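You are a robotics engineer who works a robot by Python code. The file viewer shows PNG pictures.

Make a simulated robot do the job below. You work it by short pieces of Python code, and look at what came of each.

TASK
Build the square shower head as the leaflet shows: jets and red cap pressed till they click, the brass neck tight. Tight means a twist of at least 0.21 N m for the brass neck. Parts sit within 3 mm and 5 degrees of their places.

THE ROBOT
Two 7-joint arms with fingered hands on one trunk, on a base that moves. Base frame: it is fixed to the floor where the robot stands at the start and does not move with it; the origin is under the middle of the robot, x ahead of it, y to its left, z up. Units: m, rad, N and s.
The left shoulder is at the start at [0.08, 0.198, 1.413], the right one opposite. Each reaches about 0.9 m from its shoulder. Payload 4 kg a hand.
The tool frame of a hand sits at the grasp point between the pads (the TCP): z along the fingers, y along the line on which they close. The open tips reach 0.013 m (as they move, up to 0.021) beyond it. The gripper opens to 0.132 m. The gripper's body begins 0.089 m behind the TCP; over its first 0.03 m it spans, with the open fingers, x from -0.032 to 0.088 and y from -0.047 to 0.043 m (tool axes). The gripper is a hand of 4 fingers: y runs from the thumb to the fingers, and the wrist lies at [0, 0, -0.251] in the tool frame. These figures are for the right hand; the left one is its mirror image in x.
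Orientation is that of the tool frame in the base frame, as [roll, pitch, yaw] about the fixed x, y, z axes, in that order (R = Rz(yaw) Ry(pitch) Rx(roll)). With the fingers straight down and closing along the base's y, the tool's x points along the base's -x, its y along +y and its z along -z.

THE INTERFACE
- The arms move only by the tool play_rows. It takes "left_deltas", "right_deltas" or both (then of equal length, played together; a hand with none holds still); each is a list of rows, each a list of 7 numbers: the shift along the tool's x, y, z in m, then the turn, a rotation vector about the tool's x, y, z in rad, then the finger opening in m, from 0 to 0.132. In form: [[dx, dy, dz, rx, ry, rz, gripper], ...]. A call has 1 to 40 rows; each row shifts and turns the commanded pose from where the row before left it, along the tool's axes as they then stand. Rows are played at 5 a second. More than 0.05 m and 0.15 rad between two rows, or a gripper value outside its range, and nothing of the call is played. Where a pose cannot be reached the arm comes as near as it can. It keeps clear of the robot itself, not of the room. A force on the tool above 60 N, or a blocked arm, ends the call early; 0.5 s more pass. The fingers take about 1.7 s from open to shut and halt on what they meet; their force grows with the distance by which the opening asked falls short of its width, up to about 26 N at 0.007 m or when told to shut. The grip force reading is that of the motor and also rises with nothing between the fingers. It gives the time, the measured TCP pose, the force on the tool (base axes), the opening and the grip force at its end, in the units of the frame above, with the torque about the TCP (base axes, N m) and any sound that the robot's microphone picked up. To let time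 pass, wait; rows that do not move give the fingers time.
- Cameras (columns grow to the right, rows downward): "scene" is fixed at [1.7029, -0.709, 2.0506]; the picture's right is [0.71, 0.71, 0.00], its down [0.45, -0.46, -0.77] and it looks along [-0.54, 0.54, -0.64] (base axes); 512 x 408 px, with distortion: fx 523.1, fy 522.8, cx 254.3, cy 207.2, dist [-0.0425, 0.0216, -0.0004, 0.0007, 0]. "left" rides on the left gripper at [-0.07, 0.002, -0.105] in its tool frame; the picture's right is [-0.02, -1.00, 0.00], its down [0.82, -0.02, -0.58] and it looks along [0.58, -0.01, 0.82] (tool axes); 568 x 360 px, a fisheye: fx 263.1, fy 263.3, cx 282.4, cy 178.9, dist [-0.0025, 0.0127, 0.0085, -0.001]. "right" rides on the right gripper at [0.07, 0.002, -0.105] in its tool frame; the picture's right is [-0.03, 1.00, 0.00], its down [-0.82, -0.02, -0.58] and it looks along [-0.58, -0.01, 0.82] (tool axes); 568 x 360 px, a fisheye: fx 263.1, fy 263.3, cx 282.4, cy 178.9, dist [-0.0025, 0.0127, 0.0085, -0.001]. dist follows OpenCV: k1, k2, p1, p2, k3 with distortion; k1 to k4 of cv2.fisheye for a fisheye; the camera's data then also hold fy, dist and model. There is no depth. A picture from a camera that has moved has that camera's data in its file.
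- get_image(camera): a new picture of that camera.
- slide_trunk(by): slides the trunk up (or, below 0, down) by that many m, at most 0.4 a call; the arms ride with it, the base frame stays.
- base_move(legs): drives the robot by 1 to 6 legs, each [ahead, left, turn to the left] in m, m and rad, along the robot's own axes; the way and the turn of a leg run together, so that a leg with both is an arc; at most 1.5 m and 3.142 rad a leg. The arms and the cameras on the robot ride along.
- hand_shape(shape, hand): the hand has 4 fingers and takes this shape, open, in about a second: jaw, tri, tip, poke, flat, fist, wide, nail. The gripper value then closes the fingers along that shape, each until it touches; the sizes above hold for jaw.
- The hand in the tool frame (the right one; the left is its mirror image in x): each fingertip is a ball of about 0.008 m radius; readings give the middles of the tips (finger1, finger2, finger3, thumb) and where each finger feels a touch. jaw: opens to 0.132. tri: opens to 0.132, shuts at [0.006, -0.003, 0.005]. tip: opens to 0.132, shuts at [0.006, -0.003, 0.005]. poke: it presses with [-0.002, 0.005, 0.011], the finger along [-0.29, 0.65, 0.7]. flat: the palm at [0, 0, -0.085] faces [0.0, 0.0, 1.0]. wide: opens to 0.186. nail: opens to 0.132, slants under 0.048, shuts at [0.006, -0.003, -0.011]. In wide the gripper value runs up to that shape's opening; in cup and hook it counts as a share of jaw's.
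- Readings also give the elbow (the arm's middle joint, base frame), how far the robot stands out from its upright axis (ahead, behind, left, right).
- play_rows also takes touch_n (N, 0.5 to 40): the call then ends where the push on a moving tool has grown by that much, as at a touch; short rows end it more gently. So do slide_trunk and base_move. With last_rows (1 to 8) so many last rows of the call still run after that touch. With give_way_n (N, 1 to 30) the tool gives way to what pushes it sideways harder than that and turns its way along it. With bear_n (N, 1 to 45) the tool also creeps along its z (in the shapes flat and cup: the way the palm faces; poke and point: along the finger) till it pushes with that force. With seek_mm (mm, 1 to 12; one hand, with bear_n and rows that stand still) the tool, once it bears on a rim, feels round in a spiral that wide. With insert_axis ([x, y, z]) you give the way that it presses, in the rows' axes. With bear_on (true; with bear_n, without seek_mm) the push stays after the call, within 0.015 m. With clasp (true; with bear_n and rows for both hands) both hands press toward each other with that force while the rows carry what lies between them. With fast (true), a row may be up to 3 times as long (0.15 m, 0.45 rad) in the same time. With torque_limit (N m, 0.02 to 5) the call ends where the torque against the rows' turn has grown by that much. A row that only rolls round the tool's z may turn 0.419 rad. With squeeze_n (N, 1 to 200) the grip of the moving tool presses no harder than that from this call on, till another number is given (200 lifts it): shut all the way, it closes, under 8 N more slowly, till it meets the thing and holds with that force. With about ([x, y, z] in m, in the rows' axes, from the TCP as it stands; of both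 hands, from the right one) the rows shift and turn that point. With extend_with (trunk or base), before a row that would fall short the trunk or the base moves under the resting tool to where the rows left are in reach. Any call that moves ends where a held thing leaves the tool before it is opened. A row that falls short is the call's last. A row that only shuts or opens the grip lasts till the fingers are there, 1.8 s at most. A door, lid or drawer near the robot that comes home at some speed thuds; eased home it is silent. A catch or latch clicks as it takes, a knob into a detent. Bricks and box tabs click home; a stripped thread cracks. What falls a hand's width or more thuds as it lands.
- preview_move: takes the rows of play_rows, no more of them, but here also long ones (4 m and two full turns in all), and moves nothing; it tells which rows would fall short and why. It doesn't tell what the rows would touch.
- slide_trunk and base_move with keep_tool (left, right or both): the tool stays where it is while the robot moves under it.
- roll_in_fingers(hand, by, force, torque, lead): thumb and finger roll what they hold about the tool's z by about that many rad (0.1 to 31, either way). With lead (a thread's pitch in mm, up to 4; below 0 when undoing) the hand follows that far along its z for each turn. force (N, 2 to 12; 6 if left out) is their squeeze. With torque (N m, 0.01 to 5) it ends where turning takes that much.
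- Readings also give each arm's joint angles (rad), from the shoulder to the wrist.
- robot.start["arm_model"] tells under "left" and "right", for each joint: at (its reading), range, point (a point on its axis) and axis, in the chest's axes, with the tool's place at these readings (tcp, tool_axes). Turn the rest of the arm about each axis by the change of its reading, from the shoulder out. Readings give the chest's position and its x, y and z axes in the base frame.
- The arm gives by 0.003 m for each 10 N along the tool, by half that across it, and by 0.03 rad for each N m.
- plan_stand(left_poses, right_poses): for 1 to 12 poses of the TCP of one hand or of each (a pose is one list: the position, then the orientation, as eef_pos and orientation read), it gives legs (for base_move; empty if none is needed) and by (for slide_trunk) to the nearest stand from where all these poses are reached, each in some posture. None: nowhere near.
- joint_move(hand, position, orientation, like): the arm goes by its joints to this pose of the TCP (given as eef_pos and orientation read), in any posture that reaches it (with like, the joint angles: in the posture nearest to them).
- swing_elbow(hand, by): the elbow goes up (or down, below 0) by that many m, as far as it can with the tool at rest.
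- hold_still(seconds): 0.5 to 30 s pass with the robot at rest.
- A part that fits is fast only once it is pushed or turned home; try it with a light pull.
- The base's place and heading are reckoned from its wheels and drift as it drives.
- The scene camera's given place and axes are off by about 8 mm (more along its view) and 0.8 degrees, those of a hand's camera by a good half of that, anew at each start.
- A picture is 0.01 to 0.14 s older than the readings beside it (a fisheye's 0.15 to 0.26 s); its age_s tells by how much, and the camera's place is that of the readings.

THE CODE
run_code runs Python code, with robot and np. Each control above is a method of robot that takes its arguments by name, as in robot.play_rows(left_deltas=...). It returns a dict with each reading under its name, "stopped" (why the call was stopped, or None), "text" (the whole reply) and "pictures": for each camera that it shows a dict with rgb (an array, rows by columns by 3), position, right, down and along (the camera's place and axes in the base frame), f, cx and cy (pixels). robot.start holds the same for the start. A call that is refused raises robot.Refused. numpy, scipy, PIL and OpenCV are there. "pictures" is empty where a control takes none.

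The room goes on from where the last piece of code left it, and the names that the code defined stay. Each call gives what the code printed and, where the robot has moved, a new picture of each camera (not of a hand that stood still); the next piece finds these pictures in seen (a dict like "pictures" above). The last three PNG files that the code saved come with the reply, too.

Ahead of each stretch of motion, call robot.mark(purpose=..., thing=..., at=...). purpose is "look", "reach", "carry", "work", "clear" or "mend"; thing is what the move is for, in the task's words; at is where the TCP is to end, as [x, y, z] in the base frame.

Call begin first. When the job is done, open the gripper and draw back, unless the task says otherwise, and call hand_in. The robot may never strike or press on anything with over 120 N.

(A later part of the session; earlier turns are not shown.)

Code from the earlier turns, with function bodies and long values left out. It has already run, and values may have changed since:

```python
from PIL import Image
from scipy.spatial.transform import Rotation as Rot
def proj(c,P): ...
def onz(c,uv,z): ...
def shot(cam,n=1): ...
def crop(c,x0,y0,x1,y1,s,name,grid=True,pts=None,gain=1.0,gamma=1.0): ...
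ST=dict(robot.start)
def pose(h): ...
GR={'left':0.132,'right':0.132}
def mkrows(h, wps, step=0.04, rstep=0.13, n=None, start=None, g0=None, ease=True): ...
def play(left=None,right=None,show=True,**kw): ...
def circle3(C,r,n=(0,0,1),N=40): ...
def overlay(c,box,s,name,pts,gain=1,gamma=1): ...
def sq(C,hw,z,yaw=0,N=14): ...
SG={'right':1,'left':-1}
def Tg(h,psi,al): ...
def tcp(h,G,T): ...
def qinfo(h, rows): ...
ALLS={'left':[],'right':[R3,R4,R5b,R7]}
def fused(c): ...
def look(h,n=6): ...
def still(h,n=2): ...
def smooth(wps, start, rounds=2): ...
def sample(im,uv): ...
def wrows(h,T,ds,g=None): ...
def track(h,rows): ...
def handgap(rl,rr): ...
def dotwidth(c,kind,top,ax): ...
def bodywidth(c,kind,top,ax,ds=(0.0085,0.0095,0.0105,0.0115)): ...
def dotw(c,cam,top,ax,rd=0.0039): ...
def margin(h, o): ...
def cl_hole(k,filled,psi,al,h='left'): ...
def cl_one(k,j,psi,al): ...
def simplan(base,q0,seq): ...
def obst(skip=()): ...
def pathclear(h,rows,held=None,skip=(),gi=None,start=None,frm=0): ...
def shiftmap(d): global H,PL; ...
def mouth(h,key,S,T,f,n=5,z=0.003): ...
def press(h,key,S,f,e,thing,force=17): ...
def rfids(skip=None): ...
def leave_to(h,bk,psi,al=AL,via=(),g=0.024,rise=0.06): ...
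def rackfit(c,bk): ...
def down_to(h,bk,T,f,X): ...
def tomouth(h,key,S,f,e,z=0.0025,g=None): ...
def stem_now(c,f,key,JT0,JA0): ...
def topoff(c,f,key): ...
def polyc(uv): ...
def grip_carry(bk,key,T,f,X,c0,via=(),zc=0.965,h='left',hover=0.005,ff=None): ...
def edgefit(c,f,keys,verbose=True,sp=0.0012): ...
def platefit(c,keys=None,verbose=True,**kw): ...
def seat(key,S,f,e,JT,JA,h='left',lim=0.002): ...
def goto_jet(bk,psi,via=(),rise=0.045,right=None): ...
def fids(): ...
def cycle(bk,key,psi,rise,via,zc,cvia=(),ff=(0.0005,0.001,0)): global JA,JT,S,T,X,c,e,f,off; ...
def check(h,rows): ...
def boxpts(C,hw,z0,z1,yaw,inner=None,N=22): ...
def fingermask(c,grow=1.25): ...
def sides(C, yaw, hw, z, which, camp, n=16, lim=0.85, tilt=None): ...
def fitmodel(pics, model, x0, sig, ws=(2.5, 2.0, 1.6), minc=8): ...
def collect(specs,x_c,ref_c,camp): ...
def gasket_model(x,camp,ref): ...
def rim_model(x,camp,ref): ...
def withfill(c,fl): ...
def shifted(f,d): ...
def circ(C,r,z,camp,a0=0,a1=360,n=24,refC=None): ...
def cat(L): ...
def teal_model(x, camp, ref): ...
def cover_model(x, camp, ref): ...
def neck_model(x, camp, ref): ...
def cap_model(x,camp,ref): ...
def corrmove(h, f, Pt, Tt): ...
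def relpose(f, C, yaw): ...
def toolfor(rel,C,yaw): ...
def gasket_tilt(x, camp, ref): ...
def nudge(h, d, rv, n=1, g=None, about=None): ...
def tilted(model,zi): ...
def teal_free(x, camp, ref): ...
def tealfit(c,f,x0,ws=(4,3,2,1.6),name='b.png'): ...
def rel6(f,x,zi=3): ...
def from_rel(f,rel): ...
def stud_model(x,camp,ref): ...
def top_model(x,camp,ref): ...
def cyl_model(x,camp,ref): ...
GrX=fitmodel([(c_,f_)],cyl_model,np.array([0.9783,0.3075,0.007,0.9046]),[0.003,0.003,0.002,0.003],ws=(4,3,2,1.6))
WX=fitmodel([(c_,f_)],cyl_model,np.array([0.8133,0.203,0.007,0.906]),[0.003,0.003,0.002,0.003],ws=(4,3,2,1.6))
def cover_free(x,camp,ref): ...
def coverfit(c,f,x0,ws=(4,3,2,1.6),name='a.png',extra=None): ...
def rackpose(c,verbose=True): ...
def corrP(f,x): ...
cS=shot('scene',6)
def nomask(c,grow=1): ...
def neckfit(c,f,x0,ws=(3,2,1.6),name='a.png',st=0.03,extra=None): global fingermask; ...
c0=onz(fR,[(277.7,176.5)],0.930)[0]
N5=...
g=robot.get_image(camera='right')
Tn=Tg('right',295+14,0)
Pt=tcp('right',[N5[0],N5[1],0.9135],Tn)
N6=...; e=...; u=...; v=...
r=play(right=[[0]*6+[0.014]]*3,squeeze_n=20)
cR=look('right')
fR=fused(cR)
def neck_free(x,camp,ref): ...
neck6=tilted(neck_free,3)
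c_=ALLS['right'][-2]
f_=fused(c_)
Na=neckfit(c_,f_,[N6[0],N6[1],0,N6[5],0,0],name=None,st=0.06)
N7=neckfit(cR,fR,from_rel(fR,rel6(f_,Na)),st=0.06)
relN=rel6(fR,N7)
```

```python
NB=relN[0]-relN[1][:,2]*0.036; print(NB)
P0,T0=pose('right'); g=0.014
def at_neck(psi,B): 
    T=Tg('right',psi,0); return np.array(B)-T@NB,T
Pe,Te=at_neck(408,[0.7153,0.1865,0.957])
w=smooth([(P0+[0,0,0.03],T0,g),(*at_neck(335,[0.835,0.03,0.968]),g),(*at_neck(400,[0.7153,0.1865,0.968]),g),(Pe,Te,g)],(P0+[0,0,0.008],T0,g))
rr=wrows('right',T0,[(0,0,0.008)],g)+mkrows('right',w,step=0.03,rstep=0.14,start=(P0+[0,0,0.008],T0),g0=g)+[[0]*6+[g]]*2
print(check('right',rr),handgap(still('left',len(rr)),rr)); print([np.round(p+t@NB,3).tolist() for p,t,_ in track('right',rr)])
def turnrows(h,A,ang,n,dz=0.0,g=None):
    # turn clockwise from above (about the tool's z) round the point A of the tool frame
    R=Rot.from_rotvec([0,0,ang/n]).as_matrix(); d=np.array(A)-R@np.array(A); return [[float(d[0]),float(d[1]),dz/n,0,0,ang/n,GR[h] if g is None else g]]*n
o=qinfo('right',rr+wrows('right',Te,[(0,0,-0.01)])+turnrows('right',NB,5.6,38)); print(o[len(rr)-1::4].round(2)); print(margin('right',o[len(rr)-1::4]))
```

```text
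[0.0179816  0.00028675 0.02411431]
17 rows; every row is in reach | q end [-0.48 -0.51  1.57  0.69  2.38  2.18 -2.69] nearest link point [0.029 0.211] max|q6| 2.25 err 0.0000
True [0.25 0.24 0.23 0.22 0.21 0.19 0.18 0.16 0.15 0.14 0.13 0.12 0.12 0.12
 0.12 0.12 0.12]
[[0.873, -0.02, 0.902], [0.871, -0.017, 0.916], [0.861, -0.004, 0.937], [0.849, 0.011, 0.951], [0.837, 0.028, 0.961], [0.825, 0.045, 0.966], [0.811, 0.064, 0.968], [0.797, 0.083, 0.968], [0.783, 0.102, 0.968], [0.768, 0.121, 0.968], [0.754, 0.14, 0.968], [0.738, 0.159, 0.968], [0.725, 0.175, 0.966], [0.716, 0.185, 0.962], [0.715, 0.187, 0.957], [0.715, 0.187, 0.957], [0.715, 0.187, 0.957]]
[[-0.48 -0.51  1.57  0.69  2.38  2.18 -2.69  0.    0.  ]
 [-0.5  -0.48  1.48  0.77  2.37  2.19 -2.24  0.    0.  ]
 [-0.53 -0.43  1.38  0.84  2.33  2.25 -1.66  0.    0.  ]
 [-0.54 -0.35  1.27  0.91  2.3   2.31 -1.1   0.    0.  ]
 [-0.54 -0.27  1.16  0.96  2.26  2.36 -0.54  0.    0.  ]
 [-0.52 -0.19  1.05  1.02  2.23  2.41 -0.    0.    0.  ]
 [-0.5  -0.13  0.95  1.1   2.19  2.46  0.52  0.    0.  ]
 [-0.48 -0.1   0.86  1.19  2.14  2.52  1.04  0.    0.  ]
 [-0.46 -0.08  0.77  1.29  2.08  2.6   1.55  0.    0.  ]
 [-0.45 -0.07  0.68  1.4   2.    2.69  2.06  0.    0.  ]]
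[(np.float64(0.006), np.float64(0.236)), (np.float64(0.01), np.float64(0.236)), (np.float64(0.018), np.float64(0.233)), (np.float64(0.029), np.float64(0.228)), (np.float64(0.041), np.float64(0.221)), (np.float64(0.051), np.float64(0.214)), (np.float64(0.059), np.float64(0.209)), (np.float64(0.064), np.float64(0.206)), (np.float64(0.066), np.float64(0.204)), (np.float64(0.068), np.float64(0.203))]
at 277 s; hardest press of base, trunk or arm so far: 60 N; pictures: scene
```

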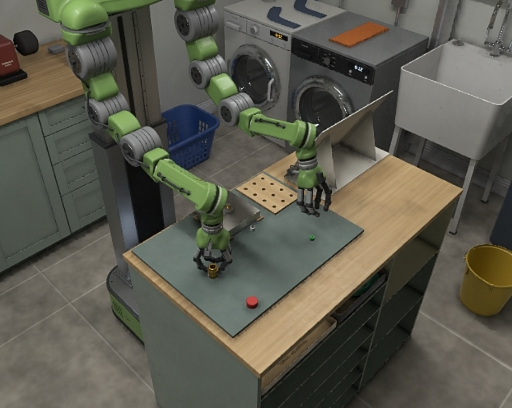

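```python
robot.mark(purpose='carry',thing='brass neck',at=Pe.tolist())
r=play(right=rr); print(r['right_fingertips'],r['right_joint angles'])
cR=look('right'); fR=fused(cR); print(fR['P'])
N8=neckfit(cR,fR,from_rel(fR,relN),st=0.06,name=None); relN2=rel6(fR,N8); print(relN2[0],relN2[1][:,2])
def cover_top(x,camp,ref):
    full=lambda y:np.array([y[0],y[1],y[2],0.075,y[3],0.021,y[3]+0.0118,0.0064])
    x=full(x); ref=full(ref); sp=lambda y:[(y[3],y[4],'all')]
    return cat([collect((sp(x),sp(ref)),x[:3],ref[:3],camp),circ(x[:2],x[5],x[6],camp,-60,60,14,ref),circ(x[:2],x[5],x[4],camp,-60,60,14,ref)])
C8=fitmodel([(cR,fR)],cover_top,np.array([0.7152,0.1868,0.005,0.928]),[0.003,0.003,0.02,0.002],ws=(5,4,3,2,1.6))
overlay(cR,(0,0,568,360),2.4,'b.png',proj(fR,cover_top(C8,fR['position'],C8)[0]))
B=fR['P']+fR['T']@(relN2[0]-relN2[1][:,2]*0.036); print('neck bottom',B.round(4),'tilt',N8[4:].round(3))
u,v=proj(fR,B)[0].astype(int); overlay(cR,(u-60,v-70,u+60,v+60),7,'a.png',proj(fR,np.vstack([neck6(N8,fR['position'],N8)[0],cover_top(C8,fR['position'],C8)[0],circle3([C8[0],C8[1],C8[3]+0.0118],0.0064)])),gamma=0.7)
```

```text
t 280.6 stopped: None
  left [0.9504, 0.3573, 0.9735] [3.136, -0.346, -0.001] F [0.2, 0.2, 0.3] M [0.01, -0.03, 0.01] gap 0.0239 gf 0.1
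  right [0.7023, 0.1733, 0.9795] [3.137, 0.007, 0.844] F [-0.1, -0.7, -2.1] M [-0.03, 0.01, 0.01] gap 0.0199 gf 19.7
  > left_mean force: [0.09, -0.1, -0.14]
  > right_mean force: [0.13, 0.44, -1.5]
  > right_touch: [[0.0188, 0.0175, 0.0058], -, -, [0.0195, -0.0137, 0.0047]]
  > right joints allow a turn about the tool's z of: [6.109, -0.349]
  > hardest press of base, trunk or arm so far: 60 N
  > stops so far: 3
[[0.018, 0.0223, 0.0055], [-0.0173, 0.0047, -0.0004], [-0.0184, -0.0057, -0.0001], [0.0191, -0.0189, 0.0045]] [-0.49, -0.483, 1.503, 0.764, 2.334, 2.239, -2.731]
[0.70135042 0.17379267 0.97956425]
pts [85] med 0.35 x [ 0.714   0.1865  1.7314  0.9925  0.0368 -0.0065] sd [ 0.1  0.1 10.   0.3  6.3  6.9]
[ 0.0178023   0.00105345 -0.01302445] [-0.03775878  0.0241293  -0.99899552]
pts [50] med 0.15 x [0.7143 0.1885 0.0156 0.9273] sd [0.1 0.1 1.9 0.2]
neck bottom [0.7142 0.1878 0.9565] tilt [ 0.037 -0.007]
at 281 s; hardest press of base, trunk or arm so far: 60 N; pictures: scene, right, b.png, a.png
```

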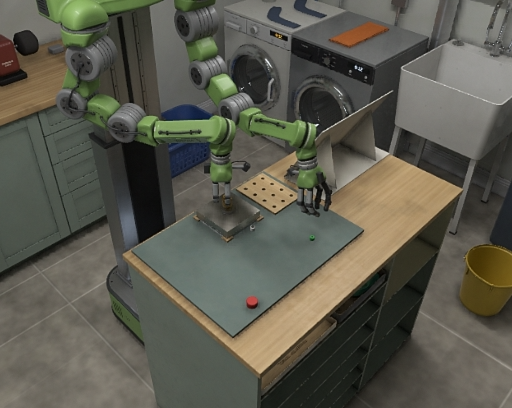

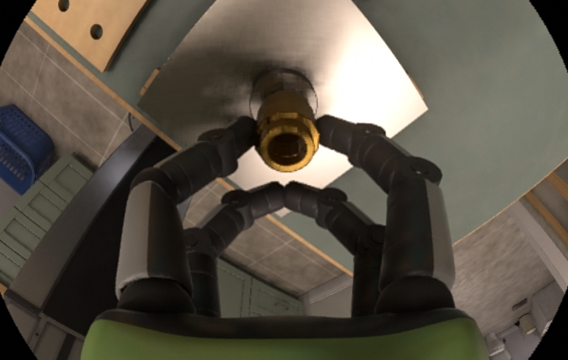

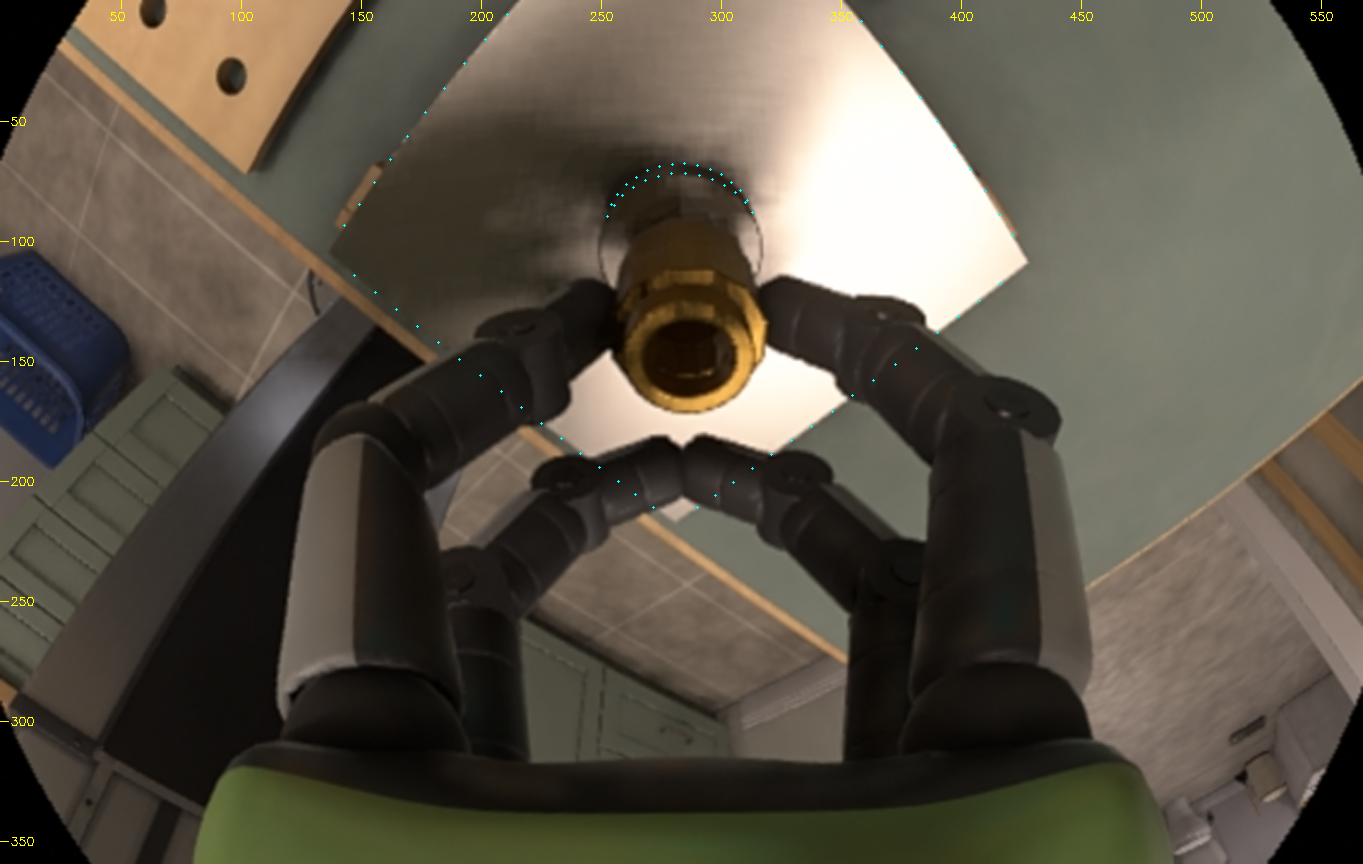

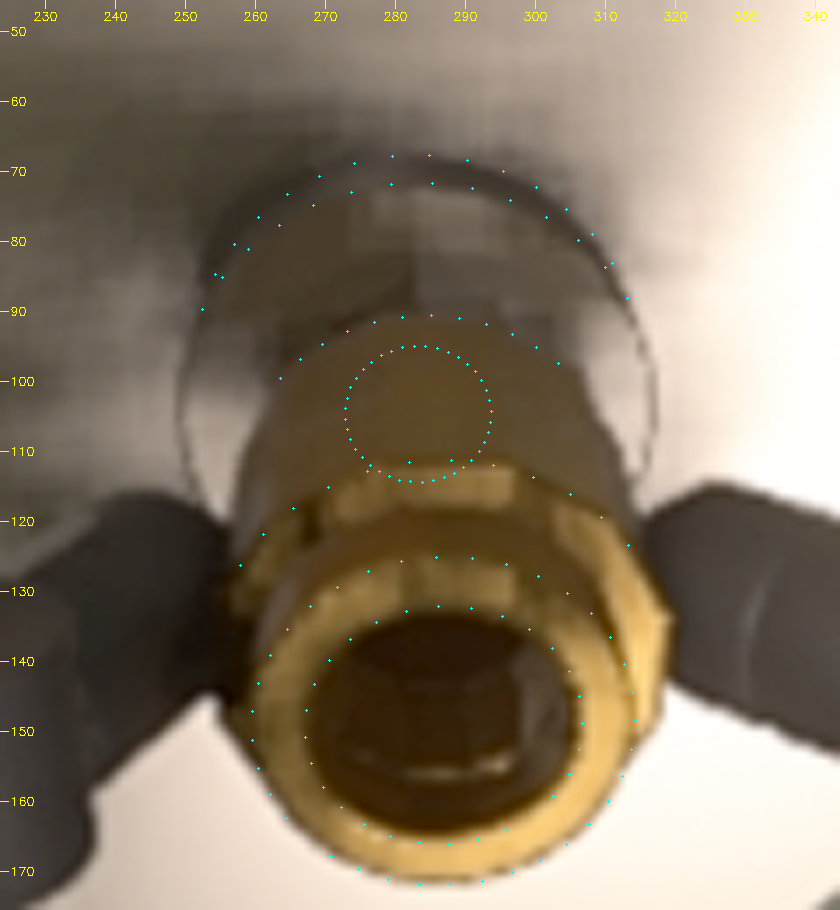

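```python
rows,T=nudge('right',[0.0,0.0003,-0.002],[-0.026,0.005,0.0],n=1,about=B)
rows+=wrows('right',T,[(0,0,-0.0015)]*2+[(0,0,-0.001)]*12)
robot.mark(purpose='carry',thing='brass neck',at=(pose('right')[0]+[0,0,-0.01]).tolist())
r=play(right=rows,touch_n=3.5)
def neckstate(name='a.png',st=0.06):
    global relN2,cR,fR,C8,N8
    cR=look('right'); fR=fused(cR)
    N8=neckfit(cR,fR,from_rel(fR,relN2),st=st,name=None); relN2=rel6(fR,N8)
    C8=fitmodel([(cR,fR)],cover_top,np.array([0.7152,0.1868,0.005,0.928]),[0.003,0.003,0.02,0.002],ws=(5,4,3,2,1.6))
    B=fR['P']+fR['T']@(relN2[0]-relN2[1][:,2]*0.036); print('in tool',relN2[0].round(4),relN2[1][:,2].round(3),'bottom - boss top',((B-[C8[0],C8[1],C8[3]+0.0118])*1000).round(1),'tilt',N8[4:].round(3))
    u,v=proj(fR,B)[0].astype(int); overlay(cR,(u-60,v-60,u+60,v+70),7,name,proj(fR,np.vstack([neck6(N8,fR['position'],N8)[0],cover_top(C8,fR['position'],C8)[0]])),gamma=0.7); return B
B=neckstate()
```

```text
t 282.3 stopped: stopped in row 6 (right hand): the force on the tool changed by as much as was asked; the commanded pose now lies on the row's line, as far along as the tool got
  left [0.949, 0.3566, 0.9739] [3.136, -0.346, -0.001] F [0.6, 0.4, -0.3] M [-0.01, 0.01, -0.05] gap 0.0239 gf 0.1
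  right [0.704, 0.174, 0.975] [3.132, 0.025, 0.844] F [1.9, 3.3, -4.2] M [-0.03, 0.08, -0.02] gap 0.0182 gf 17.4
  > right_touch: [[0.0177, 0.0161, 0.0036], -, -, [0.0177, -0.015, 0.0048]]
  > right joints allow a turn about the tool's z of: [6.109, -0.349]
  > hardest press of base, trunk or arm so far: 60 N
  > stops so far: 3
  > stopped in row 6 (right hand): the force on the tool changed by as much as was asked; the commanded pose now lies on the row's line, as far along as the tool got
pts [87] med 0.28 x [7.1650e-01 1.8930e-01 1.7309e+00 9.8690e-01 1.4000e-03 3.7000e-03] sd [ 0.1  0.1 10.   0.3  5.4  5.6]
pts [49] med 0.27 x [0.7148 0.188  0.0126 0.9297] sd [0.1 0.1 3.  0.3]
in tool [ 0.0185  0.0002 -0.012 ] [-0.024  0.014 -1.   ] bottom - boss top [1.5 1.4 9.4] tilt [0.001 0.004]
at 282 s; hardest press of base, trunk or arm so far: 60 N; pictures: scene, right, a.png
```

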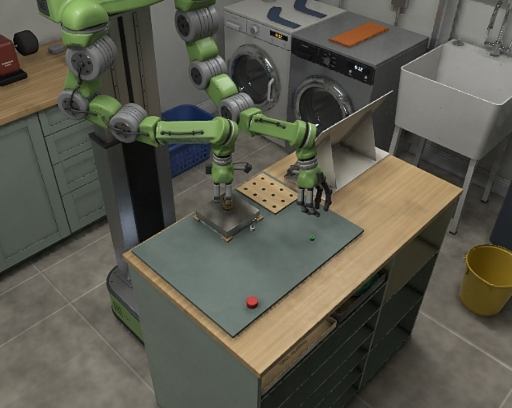

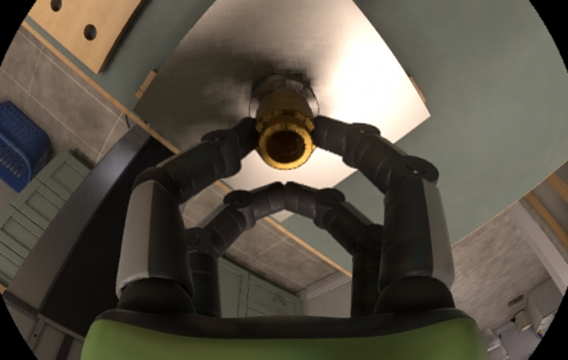

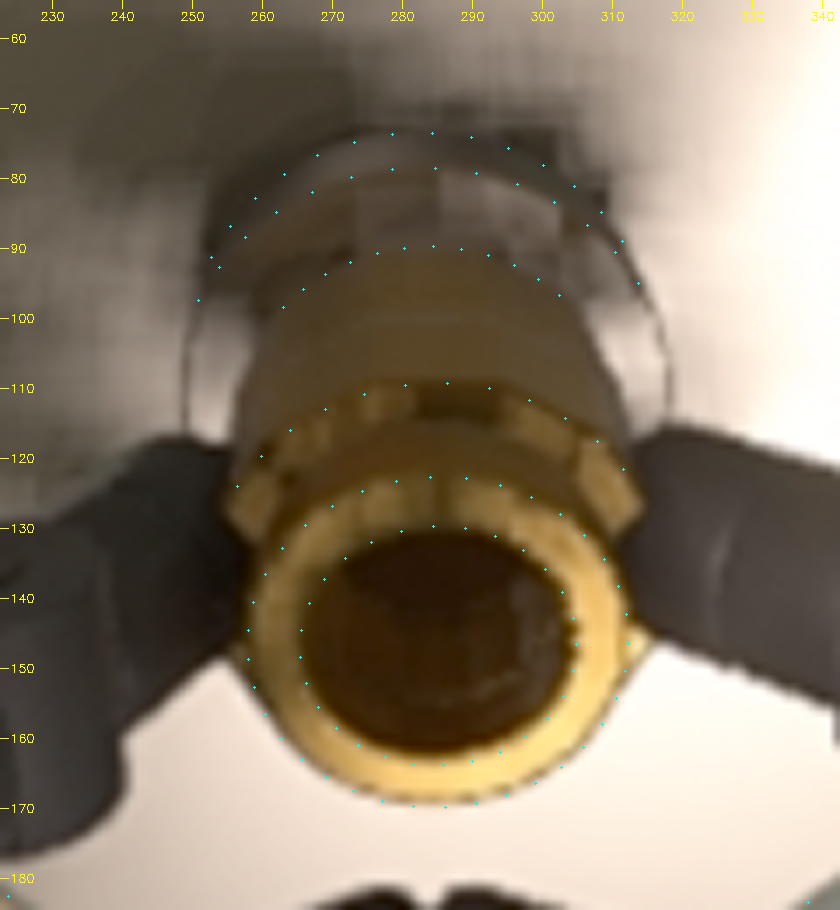

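```python
A=np.array([0.0187,0.0002,0.005])
def screwrows(ang,n,first=(0,0,0)):
    P,T=pose('right'); ax=T.T@np.array([0,0,-1.]); rows=[[0,0,0,*map(float,ax*ang/n),GR['right']] for i in range(n)]
    rows[0][:3]=map(float,T.T@np.array(first)); return rows
def necktorque(r,mean=False):
    P,T=pose('right'); F=np.array(r['right_mean force'] if mean and 'right_mean force' in r else r['right_contact_force']); M=np.array(r['right_moment'])
    return M[2]+np.cross(-T@A,F)[2]
rows=screwrows(5.4,38,(0.0003,0.0005,-0.0005)); print(robot.preview_move(right_deltas=rows,about=A.tolist())['text'][:200] if False else '')
z0=pose('right')[0][2]; q0_=ST['right_joint angles']
robot.mark(purpose='work',thing='brass neck',at=(pose('right')[0]+[0,0,-0.003]).tolist())
r=play(right=rows,about=A.tolist(),bear_n=3,torque_limit=0.15); print(r['right_joint angles'],'dz',pose('right')[0][2]-z0,'torque about neck',necktorque(r))
B=neckstate()
```

```text
t 290.3 stopped: None
  left [0.9485, 0.3565, 0.9742] [3.136, -0.346, -0.001] F [-0.5, 0.4, 0.2] M [0.01, 0.01, -0.02] gap 0.0239 gf 0.0
  right [0.7179, 0.1702, 0.9736] [3.122, 0.028, 1.725] F [-2.5, 1.2, 1.5] M [0.03, 0.1, 0.05] gap 0.0163 gf 8.7
  > right_touch: [[0.0175, 0.016, 0.0054], -, -, [0.0188, -0.0155, 0.0054]]
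  > right joints allow a turn about the tool's z of: [0.698, -5.76]
  > hardest press of base, trunk or arm so far: 60 N
  > stops so far: 3
[-0.48, 0.01, 0.496, 1.562, 1.815, 2.855, 2.157] dz -0.0013999999999999568 torque about neck 0.007120150908305312
pts [88] med 0.24 x [0.7145 0.1898 2.6119 0.9858 0.004  0.    ] sd [ 0.1  0.1 10.   0.3  3.6  6.2]
pts [45] med 0.17 x [ 0.7144  0.1877 -0.0786  0.9286] sd [0.1 0.1 2.4 0.2]
in tool [ 0.0195  0.0005 -0.0124] [-0.032  0.017 -0.999] bottom - boss top [0.2 2.2 9.4] tilt [0.004 0.   ]
at 290 s; hardest press of base, trunk or arm so far: 60 N; pictures: scene, right, a.png
```

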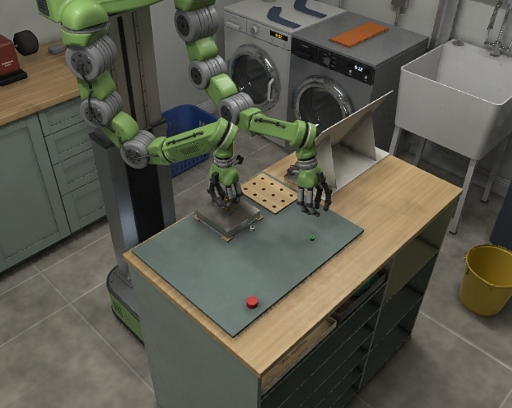

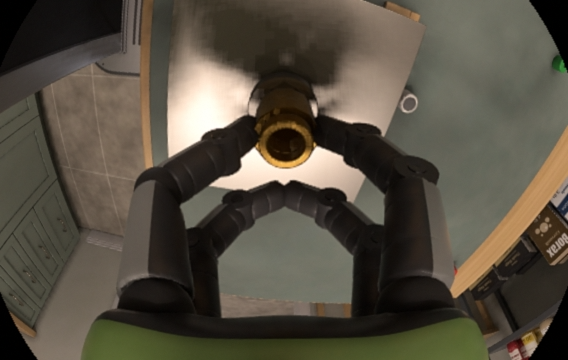

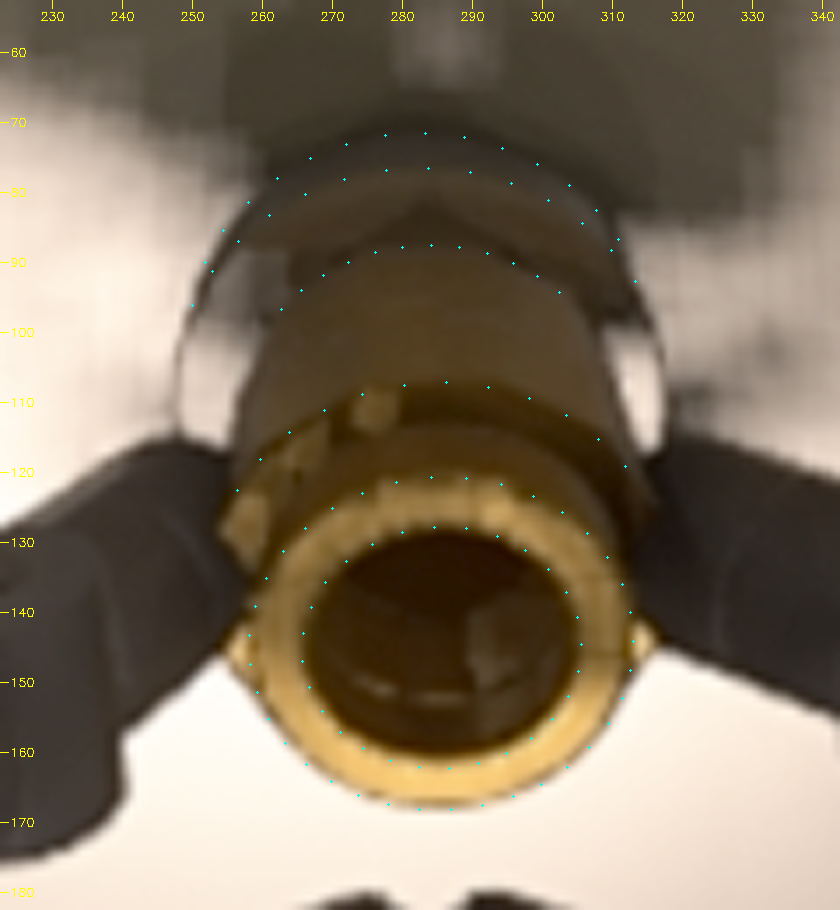

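```python
overlay(cR,(0,0,568,360),2.4,'a.png',proj(fR,np.vstack([cover_top(C8,fR['position'],C8)[0],sq([0.7152,0.1868],0.075,0.928,0.005,4),[[WX[0],WX[1],WX[3]]],[[GrX[0],GrX[1],GrX[3]]]])))
cS2=shot('scene',8); crop(cS2,180,175,290,255,6,'b0.png'); crop(cS,180,175,290,255,6,'b1.png')
Image.fromarray(np.hstack([np.array(Image.open('b1.png')),np.array(Image.open('b0.png'))])).save('b.png'); Image.open('a.png').save('c.png'); Image.open('b.png').save('d.png')
```

```text
at 290 s; hardest press of base, trunk or arm so far: 60 N; pictures: b.png, c.png, d.png
```

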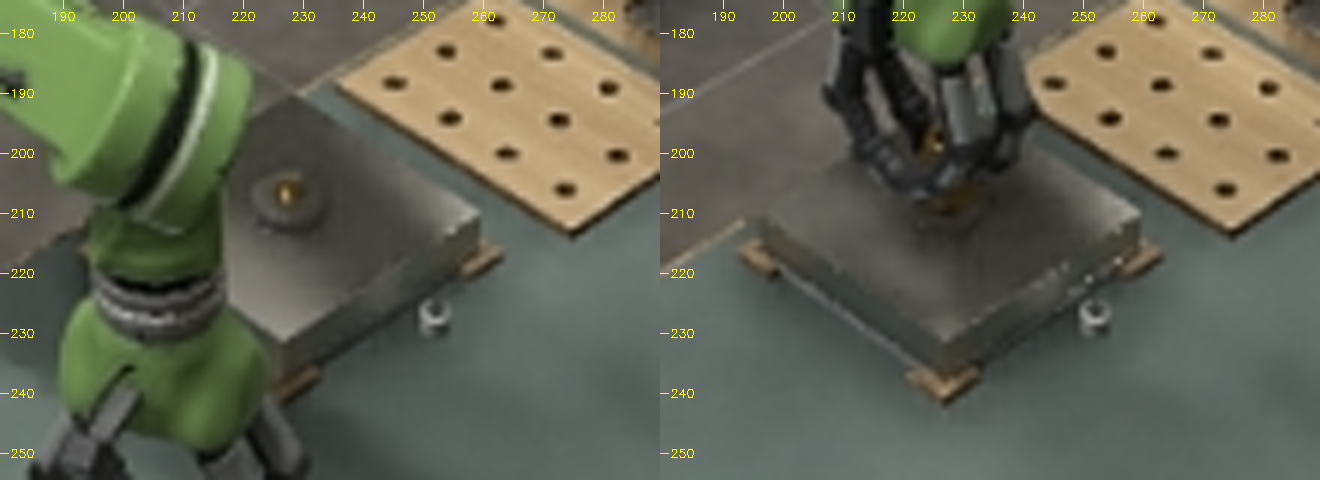

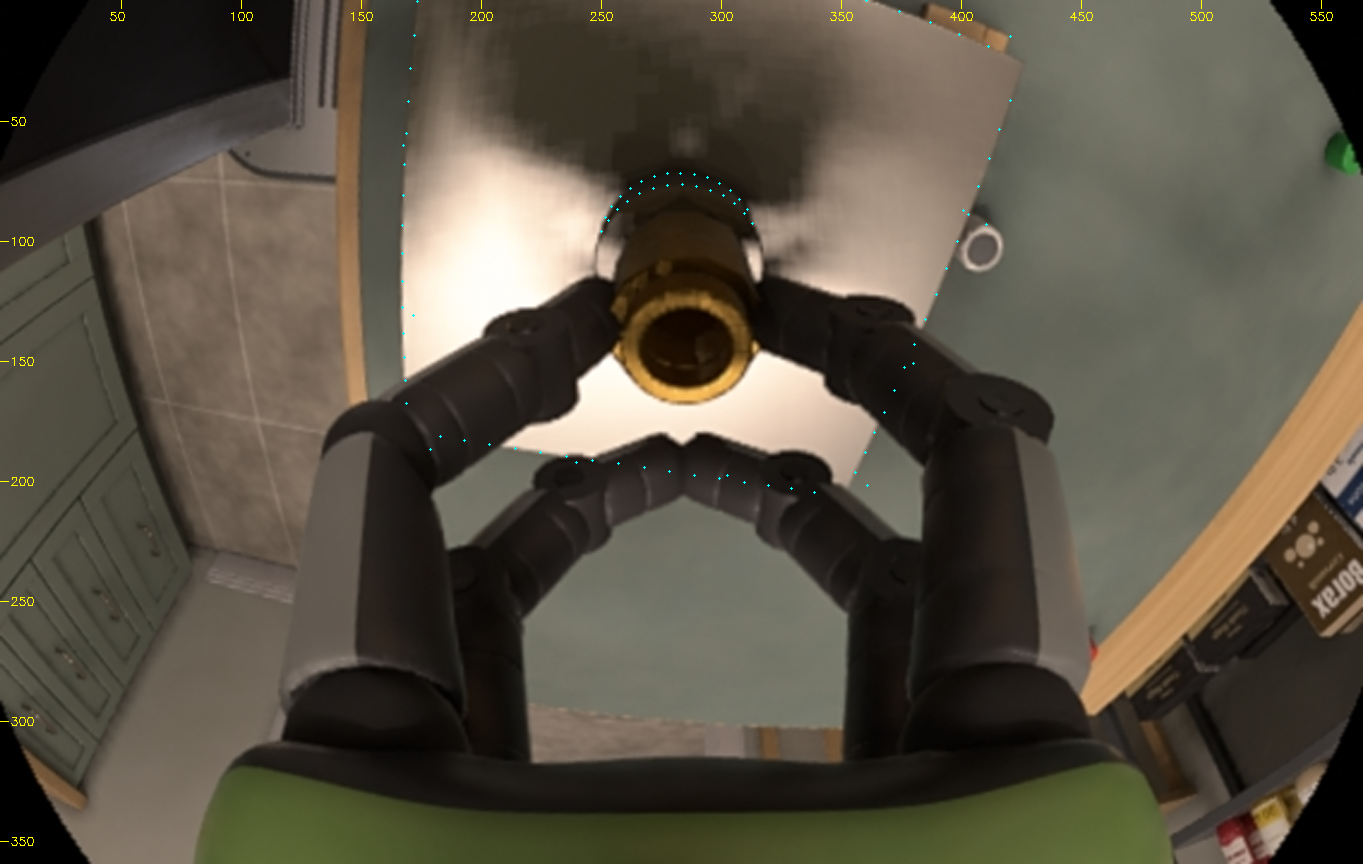

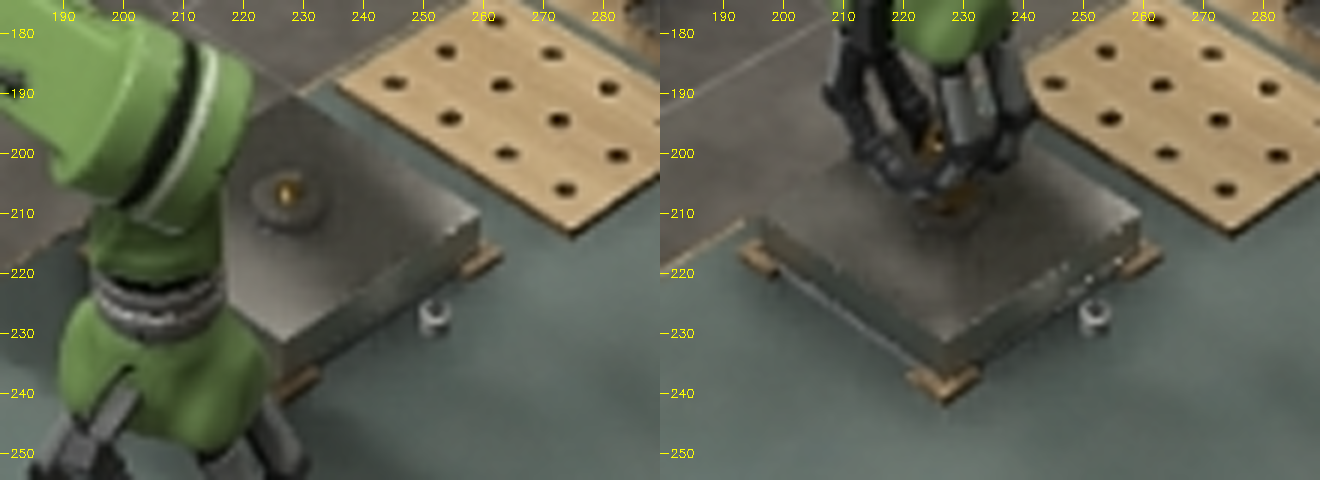

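```python
robot.mark(purpose='work',thing='brass neck',at=[0.715,0.1885,0.974])
r=play(right=[[0]*6+[0.042]]*3,show=False); print(r['right_finger_gap'],r['right_eef_pos'],r['right_contact_force'],r['right_joint angles'])
if r['right_finger_gap']>0.037:
    cR=look('right'); fR=fused(cR); N9=neckfit(cR,fR,from_rel(fR,relN2),st=0.004,name=None); rel=rel6(fR,N9); print(rel[0])
    C9=fitmodel([(cR,fR)],cover_top,np.array([0.7152,0.1868,0.005,0.928]),[0.003,0.003,0.02,0.002],ws=(5,4,3,2,1.6))
    overlay(cR,(200,40,370,200),6,'a.png',proj(fR,np.vstack([neck6(N9,fR['position'],N9)[0],cover_top(C9,fR['position'],C9)[0]])),gamma=0.7)
```

```text
0.043 [0.7183, 0.1698, 0.9738] [0.3, -0.7, 0.4] [-0.482, 0.009, 0.501, 1.559, 1.81, 2.859, 2.152]
pts [87] med 0.23 x [7.1440e-01 1.8980e-01 2.6126e+00 9.8590e-01 4.3000e-03 1.4000e-03] sd [ 0.1  0.1 10.   0.3  2.8  3.6]
[ 2.00869385e-02 -1.84081782e-06 -1.23275374e-02]
pts [50] med 0.17 x [0.7143 0.1875 0.0099 0.9286] sd [0.1 0.1 2.6 0.2]
at 293 s; hardest press of base, trunk or arm so far: 60 N; pictures: scene, right, a.png
```

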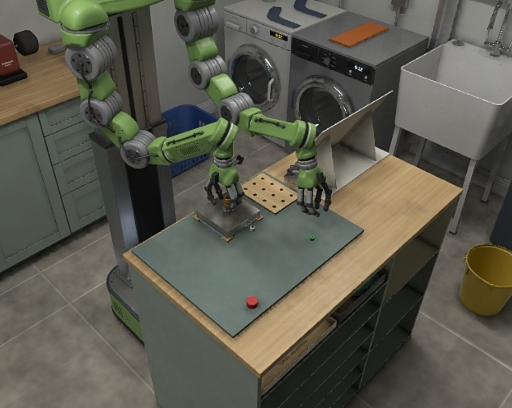

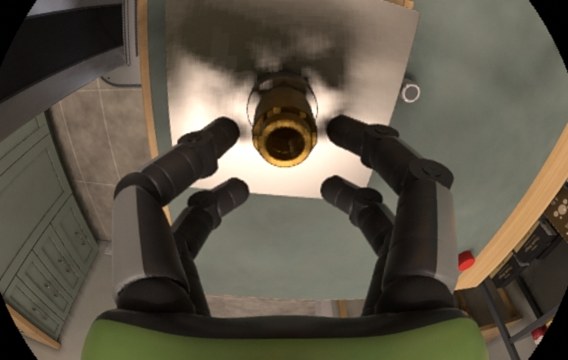

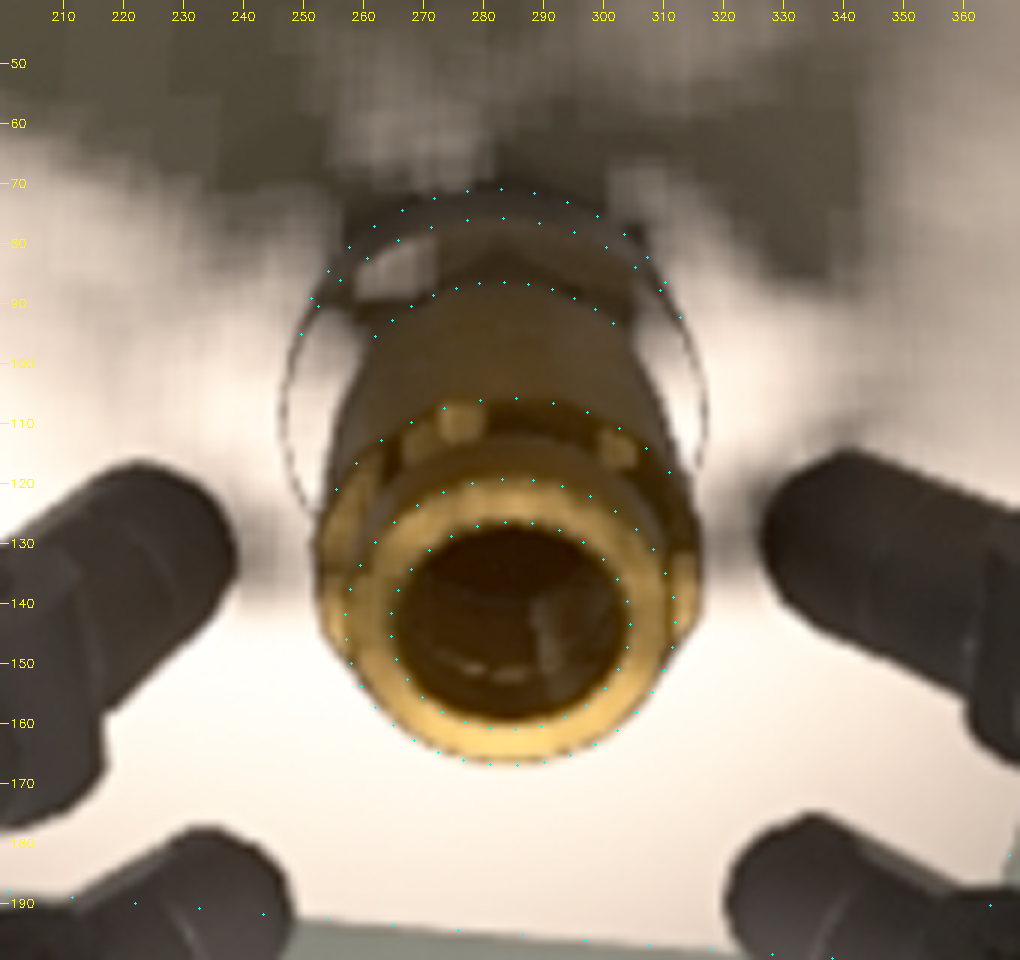

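```python
def psi_of(T,h='right'): v=T[:,0]*SG[h]; return np.degrees(np.arctan2(v[1],v[0]))
P0,T0=pose('right'); ps=psi_of(fR['T']); print(ps)
P,T=corrmove('right',fR,[N9[0],N9[1]-0.0003,0.9735],Tg('right',ps+22,0)); g=0.04
rr=mkrows('right',[(P,T,g)],n=3,ease=False)+[[0,0,0,0,0,-4.6/11,g]]*11+[[0]*6+[g]]*2
print(robot.preview_move(right_deltas=rr)['text'][:300])
r=play(right=rr); print(r['right_joint angles'],r['right_elbow'],r['chest position'])
def neckat(name='a.png',guess=None):
    global cR,fR,N9,C9
    cR=look('right'); fR=fused(cR); x0=N9.copy() if guess is None else np.array(guess,float); x0[4:]=0; x0[2]=0
    N9=neckfit(cR,fR,x0,ws=(5,4,3,2,1.6),st=0.004,name=None); rel=rel6(fR,N9)
    C9=fitmodel([(cR,fR)],cover_top,np.array([N9[0],N9[1],0.005,0.928]),[0.003,0.003,0.02,0.002],ws=(5,4,3,2,1.6))
    e=fR['T'].T@(np.array([N9[0],N9[1],fR['P'][2]-0.005])-fR['P'])
    print('neck top in tool',(rel[0]*1000).round(1),'axis at tips',(e*1000).round(1),'top over cover',round((N9[3]-C9[3])*1000,1),'P',fR['P'].round(4))
    overlay(cR,(200,70,370,230),6,name,proj(fR,np.vstack([neck6(N9,fR['position'],N9)[0],cover_top(C9,fR['position'],C9)[0]])),gamma=0.7); return e
e=neckat()
```

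```text
98.8490762987617
every row is in reach
right fingertips at the last pose, as now bent (base frame): [[0.744, 0.17, 0.967], [0.711, 0.156, 0.967], [0.688, 0.207, 0.967], [0.721, 0.223, 0.967]]
t 296.1 stopped: None
  left [0.9513, 0.3565, 0.9739] [3.136, -0.346, -0.001] F [-0.8, -0.7, -0.5] M [-0.01, -0.01, -0.03] gap 0.0239 gf 0.1
  right [0.7168, 0.1897, 0.972] [3.141, 0.003, 0.423] F [-0.2, 0.2, 0.1] M [-0.01, -0.02, -0.02] gap 0.041 gf 0.0
  > left_mean force: [0.1, 0.19, 0.12]
  > right_mean force: [-0.29, -0.02, -0.22]
  > right joints allow a turn about the tool's z of: [5.76, -0.698]
  > hardest press of base, trunk or arm so far: 60 N
  > stops so far: 3
[-0.508, -0.344, 1.325, 0.817, 2.325, 2.258, -2.304] [0.4465, 0.0445, 1.1915] [0.2794, 0.1919, 1.4125]
pts [62] med 0.44 x [ 0.7161  0.1912 -0.      0.9873  0.0541 -0.021 ] sd [ 0.3  0.1 10.   0.4 13.6  8.4]
pts [58] med 0.14 x [0.7159 0.1897 0.0078 0.929 ] sd [0.1 0.1 1.9 0.2]
neck top in tool [  1.   -0.8 -15.2] axis at tips [ 1.  -0.9  5. ] top over cover 58.3 P [0.7155 0.19   0.9721]
at 296 s; hardest press of base, trunk or arm so far: 60 N; pictures: scene, right, a.png
```

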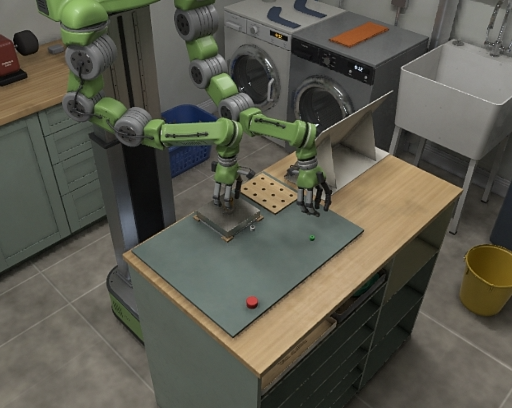

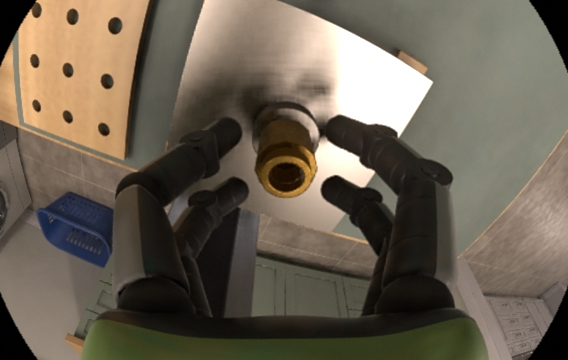

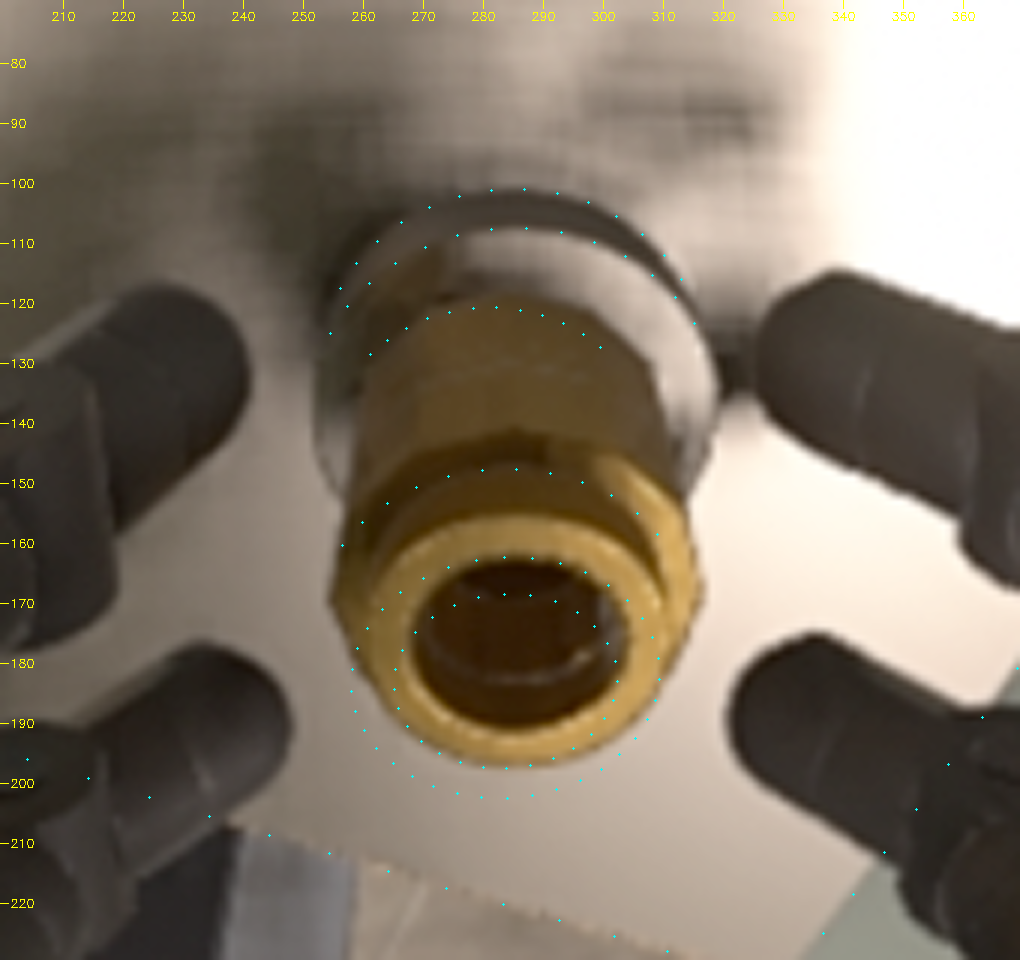

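```python
def ringcentre(c,f,z0,ws=(3,2,1.6),guess=None):
    # the neck's top ring, found by a coarse search first
    im=c['f32']; best=None; g0=np.array(guess)
    for dx in np.arange(-0.006,0.0061,0.0006):
        for dy in np.arange(-0.006,0.0061,0.0006):
            C=[g0[0]+dx,g0[1]+dy,z0]; a=sample(im,proj(f,circle3(C,0.0104,N=24))[:,None])[:,0]; b=sample(im,proj(f,circle3(C,0.0072,N=24))[:,None])[:,0]
            ya=np.log(a[:,0]+8); yb=np.log(b[:,0]+8); s=np.minimum(ya-yb,0.8).mean()+0.5*np.minimum(np.log((a[:,0]+5)/(a[:,2]+5)),0.7).mean()
            if best is None or s>best[0]: best=(s,C)
    return best[1]
def neckat(name='a.png',new=True,z0=None):
    global cR,fR,N9,C9
    if new: cR=look('right')
    fR=fused(cR); z0=z0 or N9[3]; c0=ringcentre(cR,fR,z0,guess=[0.7155,0.189])
    N9=neckfit(cR,fR,[c0[0],c0[1],0,z0,0,0],ws=(2.5,2,1.6),st=0.003,name=None); rel=rel6(fR,N9)
    C9=fitmodel([(cR,fR)],cover_top,np.array([N9[0],N9[1],0.005,0.928]),[0.003,0.003,0.02,0.002],ws=(5,4,3,2,1.6))
    e=fR['T'].T@(np.array([N9[0],N9[1],fR['P'][2]-0.005])-fR['P'])
    ray=N9[[0,1,3]]-fR['position']; t=(C9[:2]-fR['position'][:2])@ray[:2]/(ray[:2]@ray[:2]); zc=fR['position'][2]+t*ray[2]
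    print('neck top in tool',(rel[0]*1000).round(1),'axis at tips',(e*1000).round(1),'| cover centre in tool',(fR['T'].T@(np.r_[C9[:2],fR['P'][2]-0.005]-fR['P'])*1000).round(1),'| top over cover',round((N9[3]-C9[3])*1000,1),'if concentric',round((zc-C9[3])*1000,1),'P',fR['P'].round(4))
    u,v=proj(fR,[N9[0],N9[1],N9[3]-0.02])[0].astype(int)
    overlay(cR,(u-75,v-70,u+75,v+70),6,name,proj(fR,np.vstack([neck6(N9,fR['position'],N9)[0],cover_top(C9,fR['position'],C9)[0]])),gamma=0.7); return e
e=neckat(new=False,z0=0.9855)
```

```text
pts [87] med 0.22 x [ 7.186e-01  1.911e-01  0.000e+00  9.857e-01 -4.000e-04  6.900e-03] sd [ 0.2  0.1 10.   0.3  2.7  3.8]
pts [47] med 0.38 x [ 0.7189  0.1915 -0.0545  0.9273] sd [0.1 0.1 4.1 0.3]
neck top in tool [  3.2   0.3 -13.6] axis at tips [3.2 0.2 5. ] | cover centre in tool [ 3.7 -0.   5. ] | top over cover 58.4 if concentric 59.0 P [0.7155 0.19   0.9721]
at 296 s; hardest press of base, trunk or arm so far: 60 N; pictures: a.png
```

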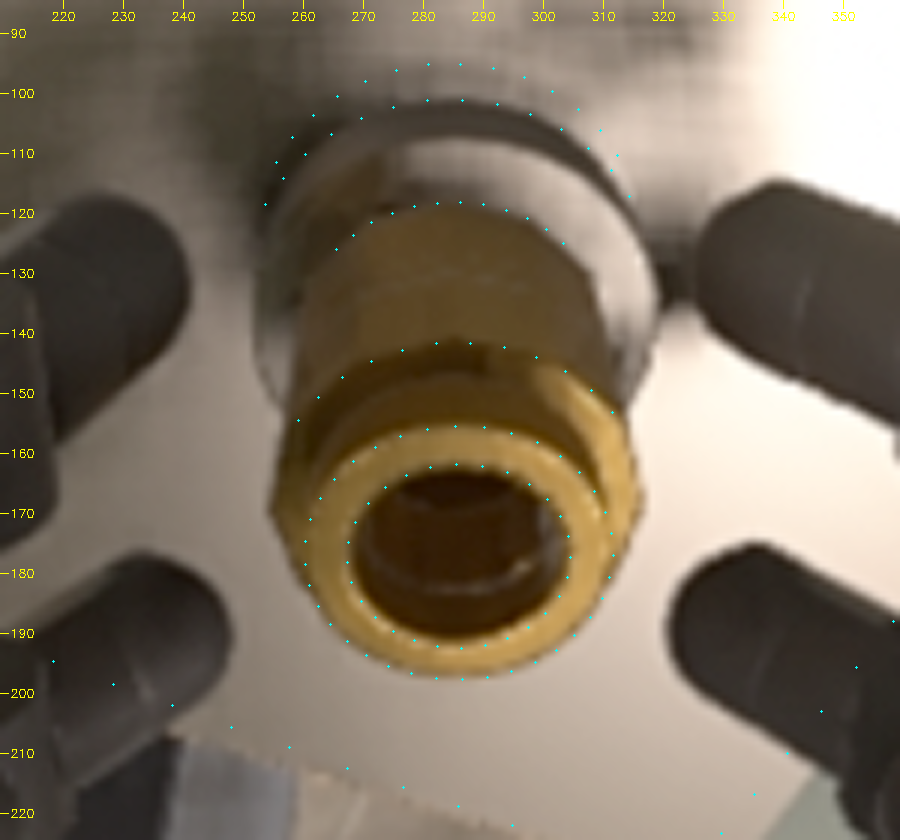

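```python
robot.mark(purpose='work',thing='brass neck',at=pose('right')[0].tolist())
r=play(right=[[0]*6+[0.0]]*3,squeeze_n=9); print(r['right_fingertips'])
cR=look('right'); crop(cR,205,85,365,225,6,'a.png',gamma=0.7)
```

```text
t 298.6 stopped: None
  left [0.9512, 0.3561, 0.974] [3.136, -0.346, -0.002] F [0.1, -0.1, 0.0] M [0.02, -0.03, 0.0] gap 0.0239 gf 0.0
  right [0.7152, 0.1888, 0.9722] [3.141, 0.003, 0.421] F [-1.6, -2.3, 0.6] M [-0.05, 0.0, 0.0] gap 0.0091 gf 9.5
  > left_mean force: [-0.05, 0.06, -0.08]
  > right_mean force: [-0.29, -0.78, 0.01]
  > right_touch: [[0.0151, 0.0087, 0.0046], [-0.0134, 0.0072, 0.0044], [-0.0132, -0.0053, 0.0042], [0.0155, -0.0072, 0.0041]]
  > right joints allow a turn about the tool's z of: [5.76, -0.698]
  > hardest press of base, trunk or arm so far: 60 N
  > stops so far: 3
[[0.0176, 0.0133, 0.0049], [-0.0172, 0.0085, 0.0044], [-0.018, -0.007, 0.0049], [0.0192, -0.0113, 0.0033]]
at 299 s; hardest press of base, trunk or arm so far: 60 N; pictures: scene, right, a.png
```

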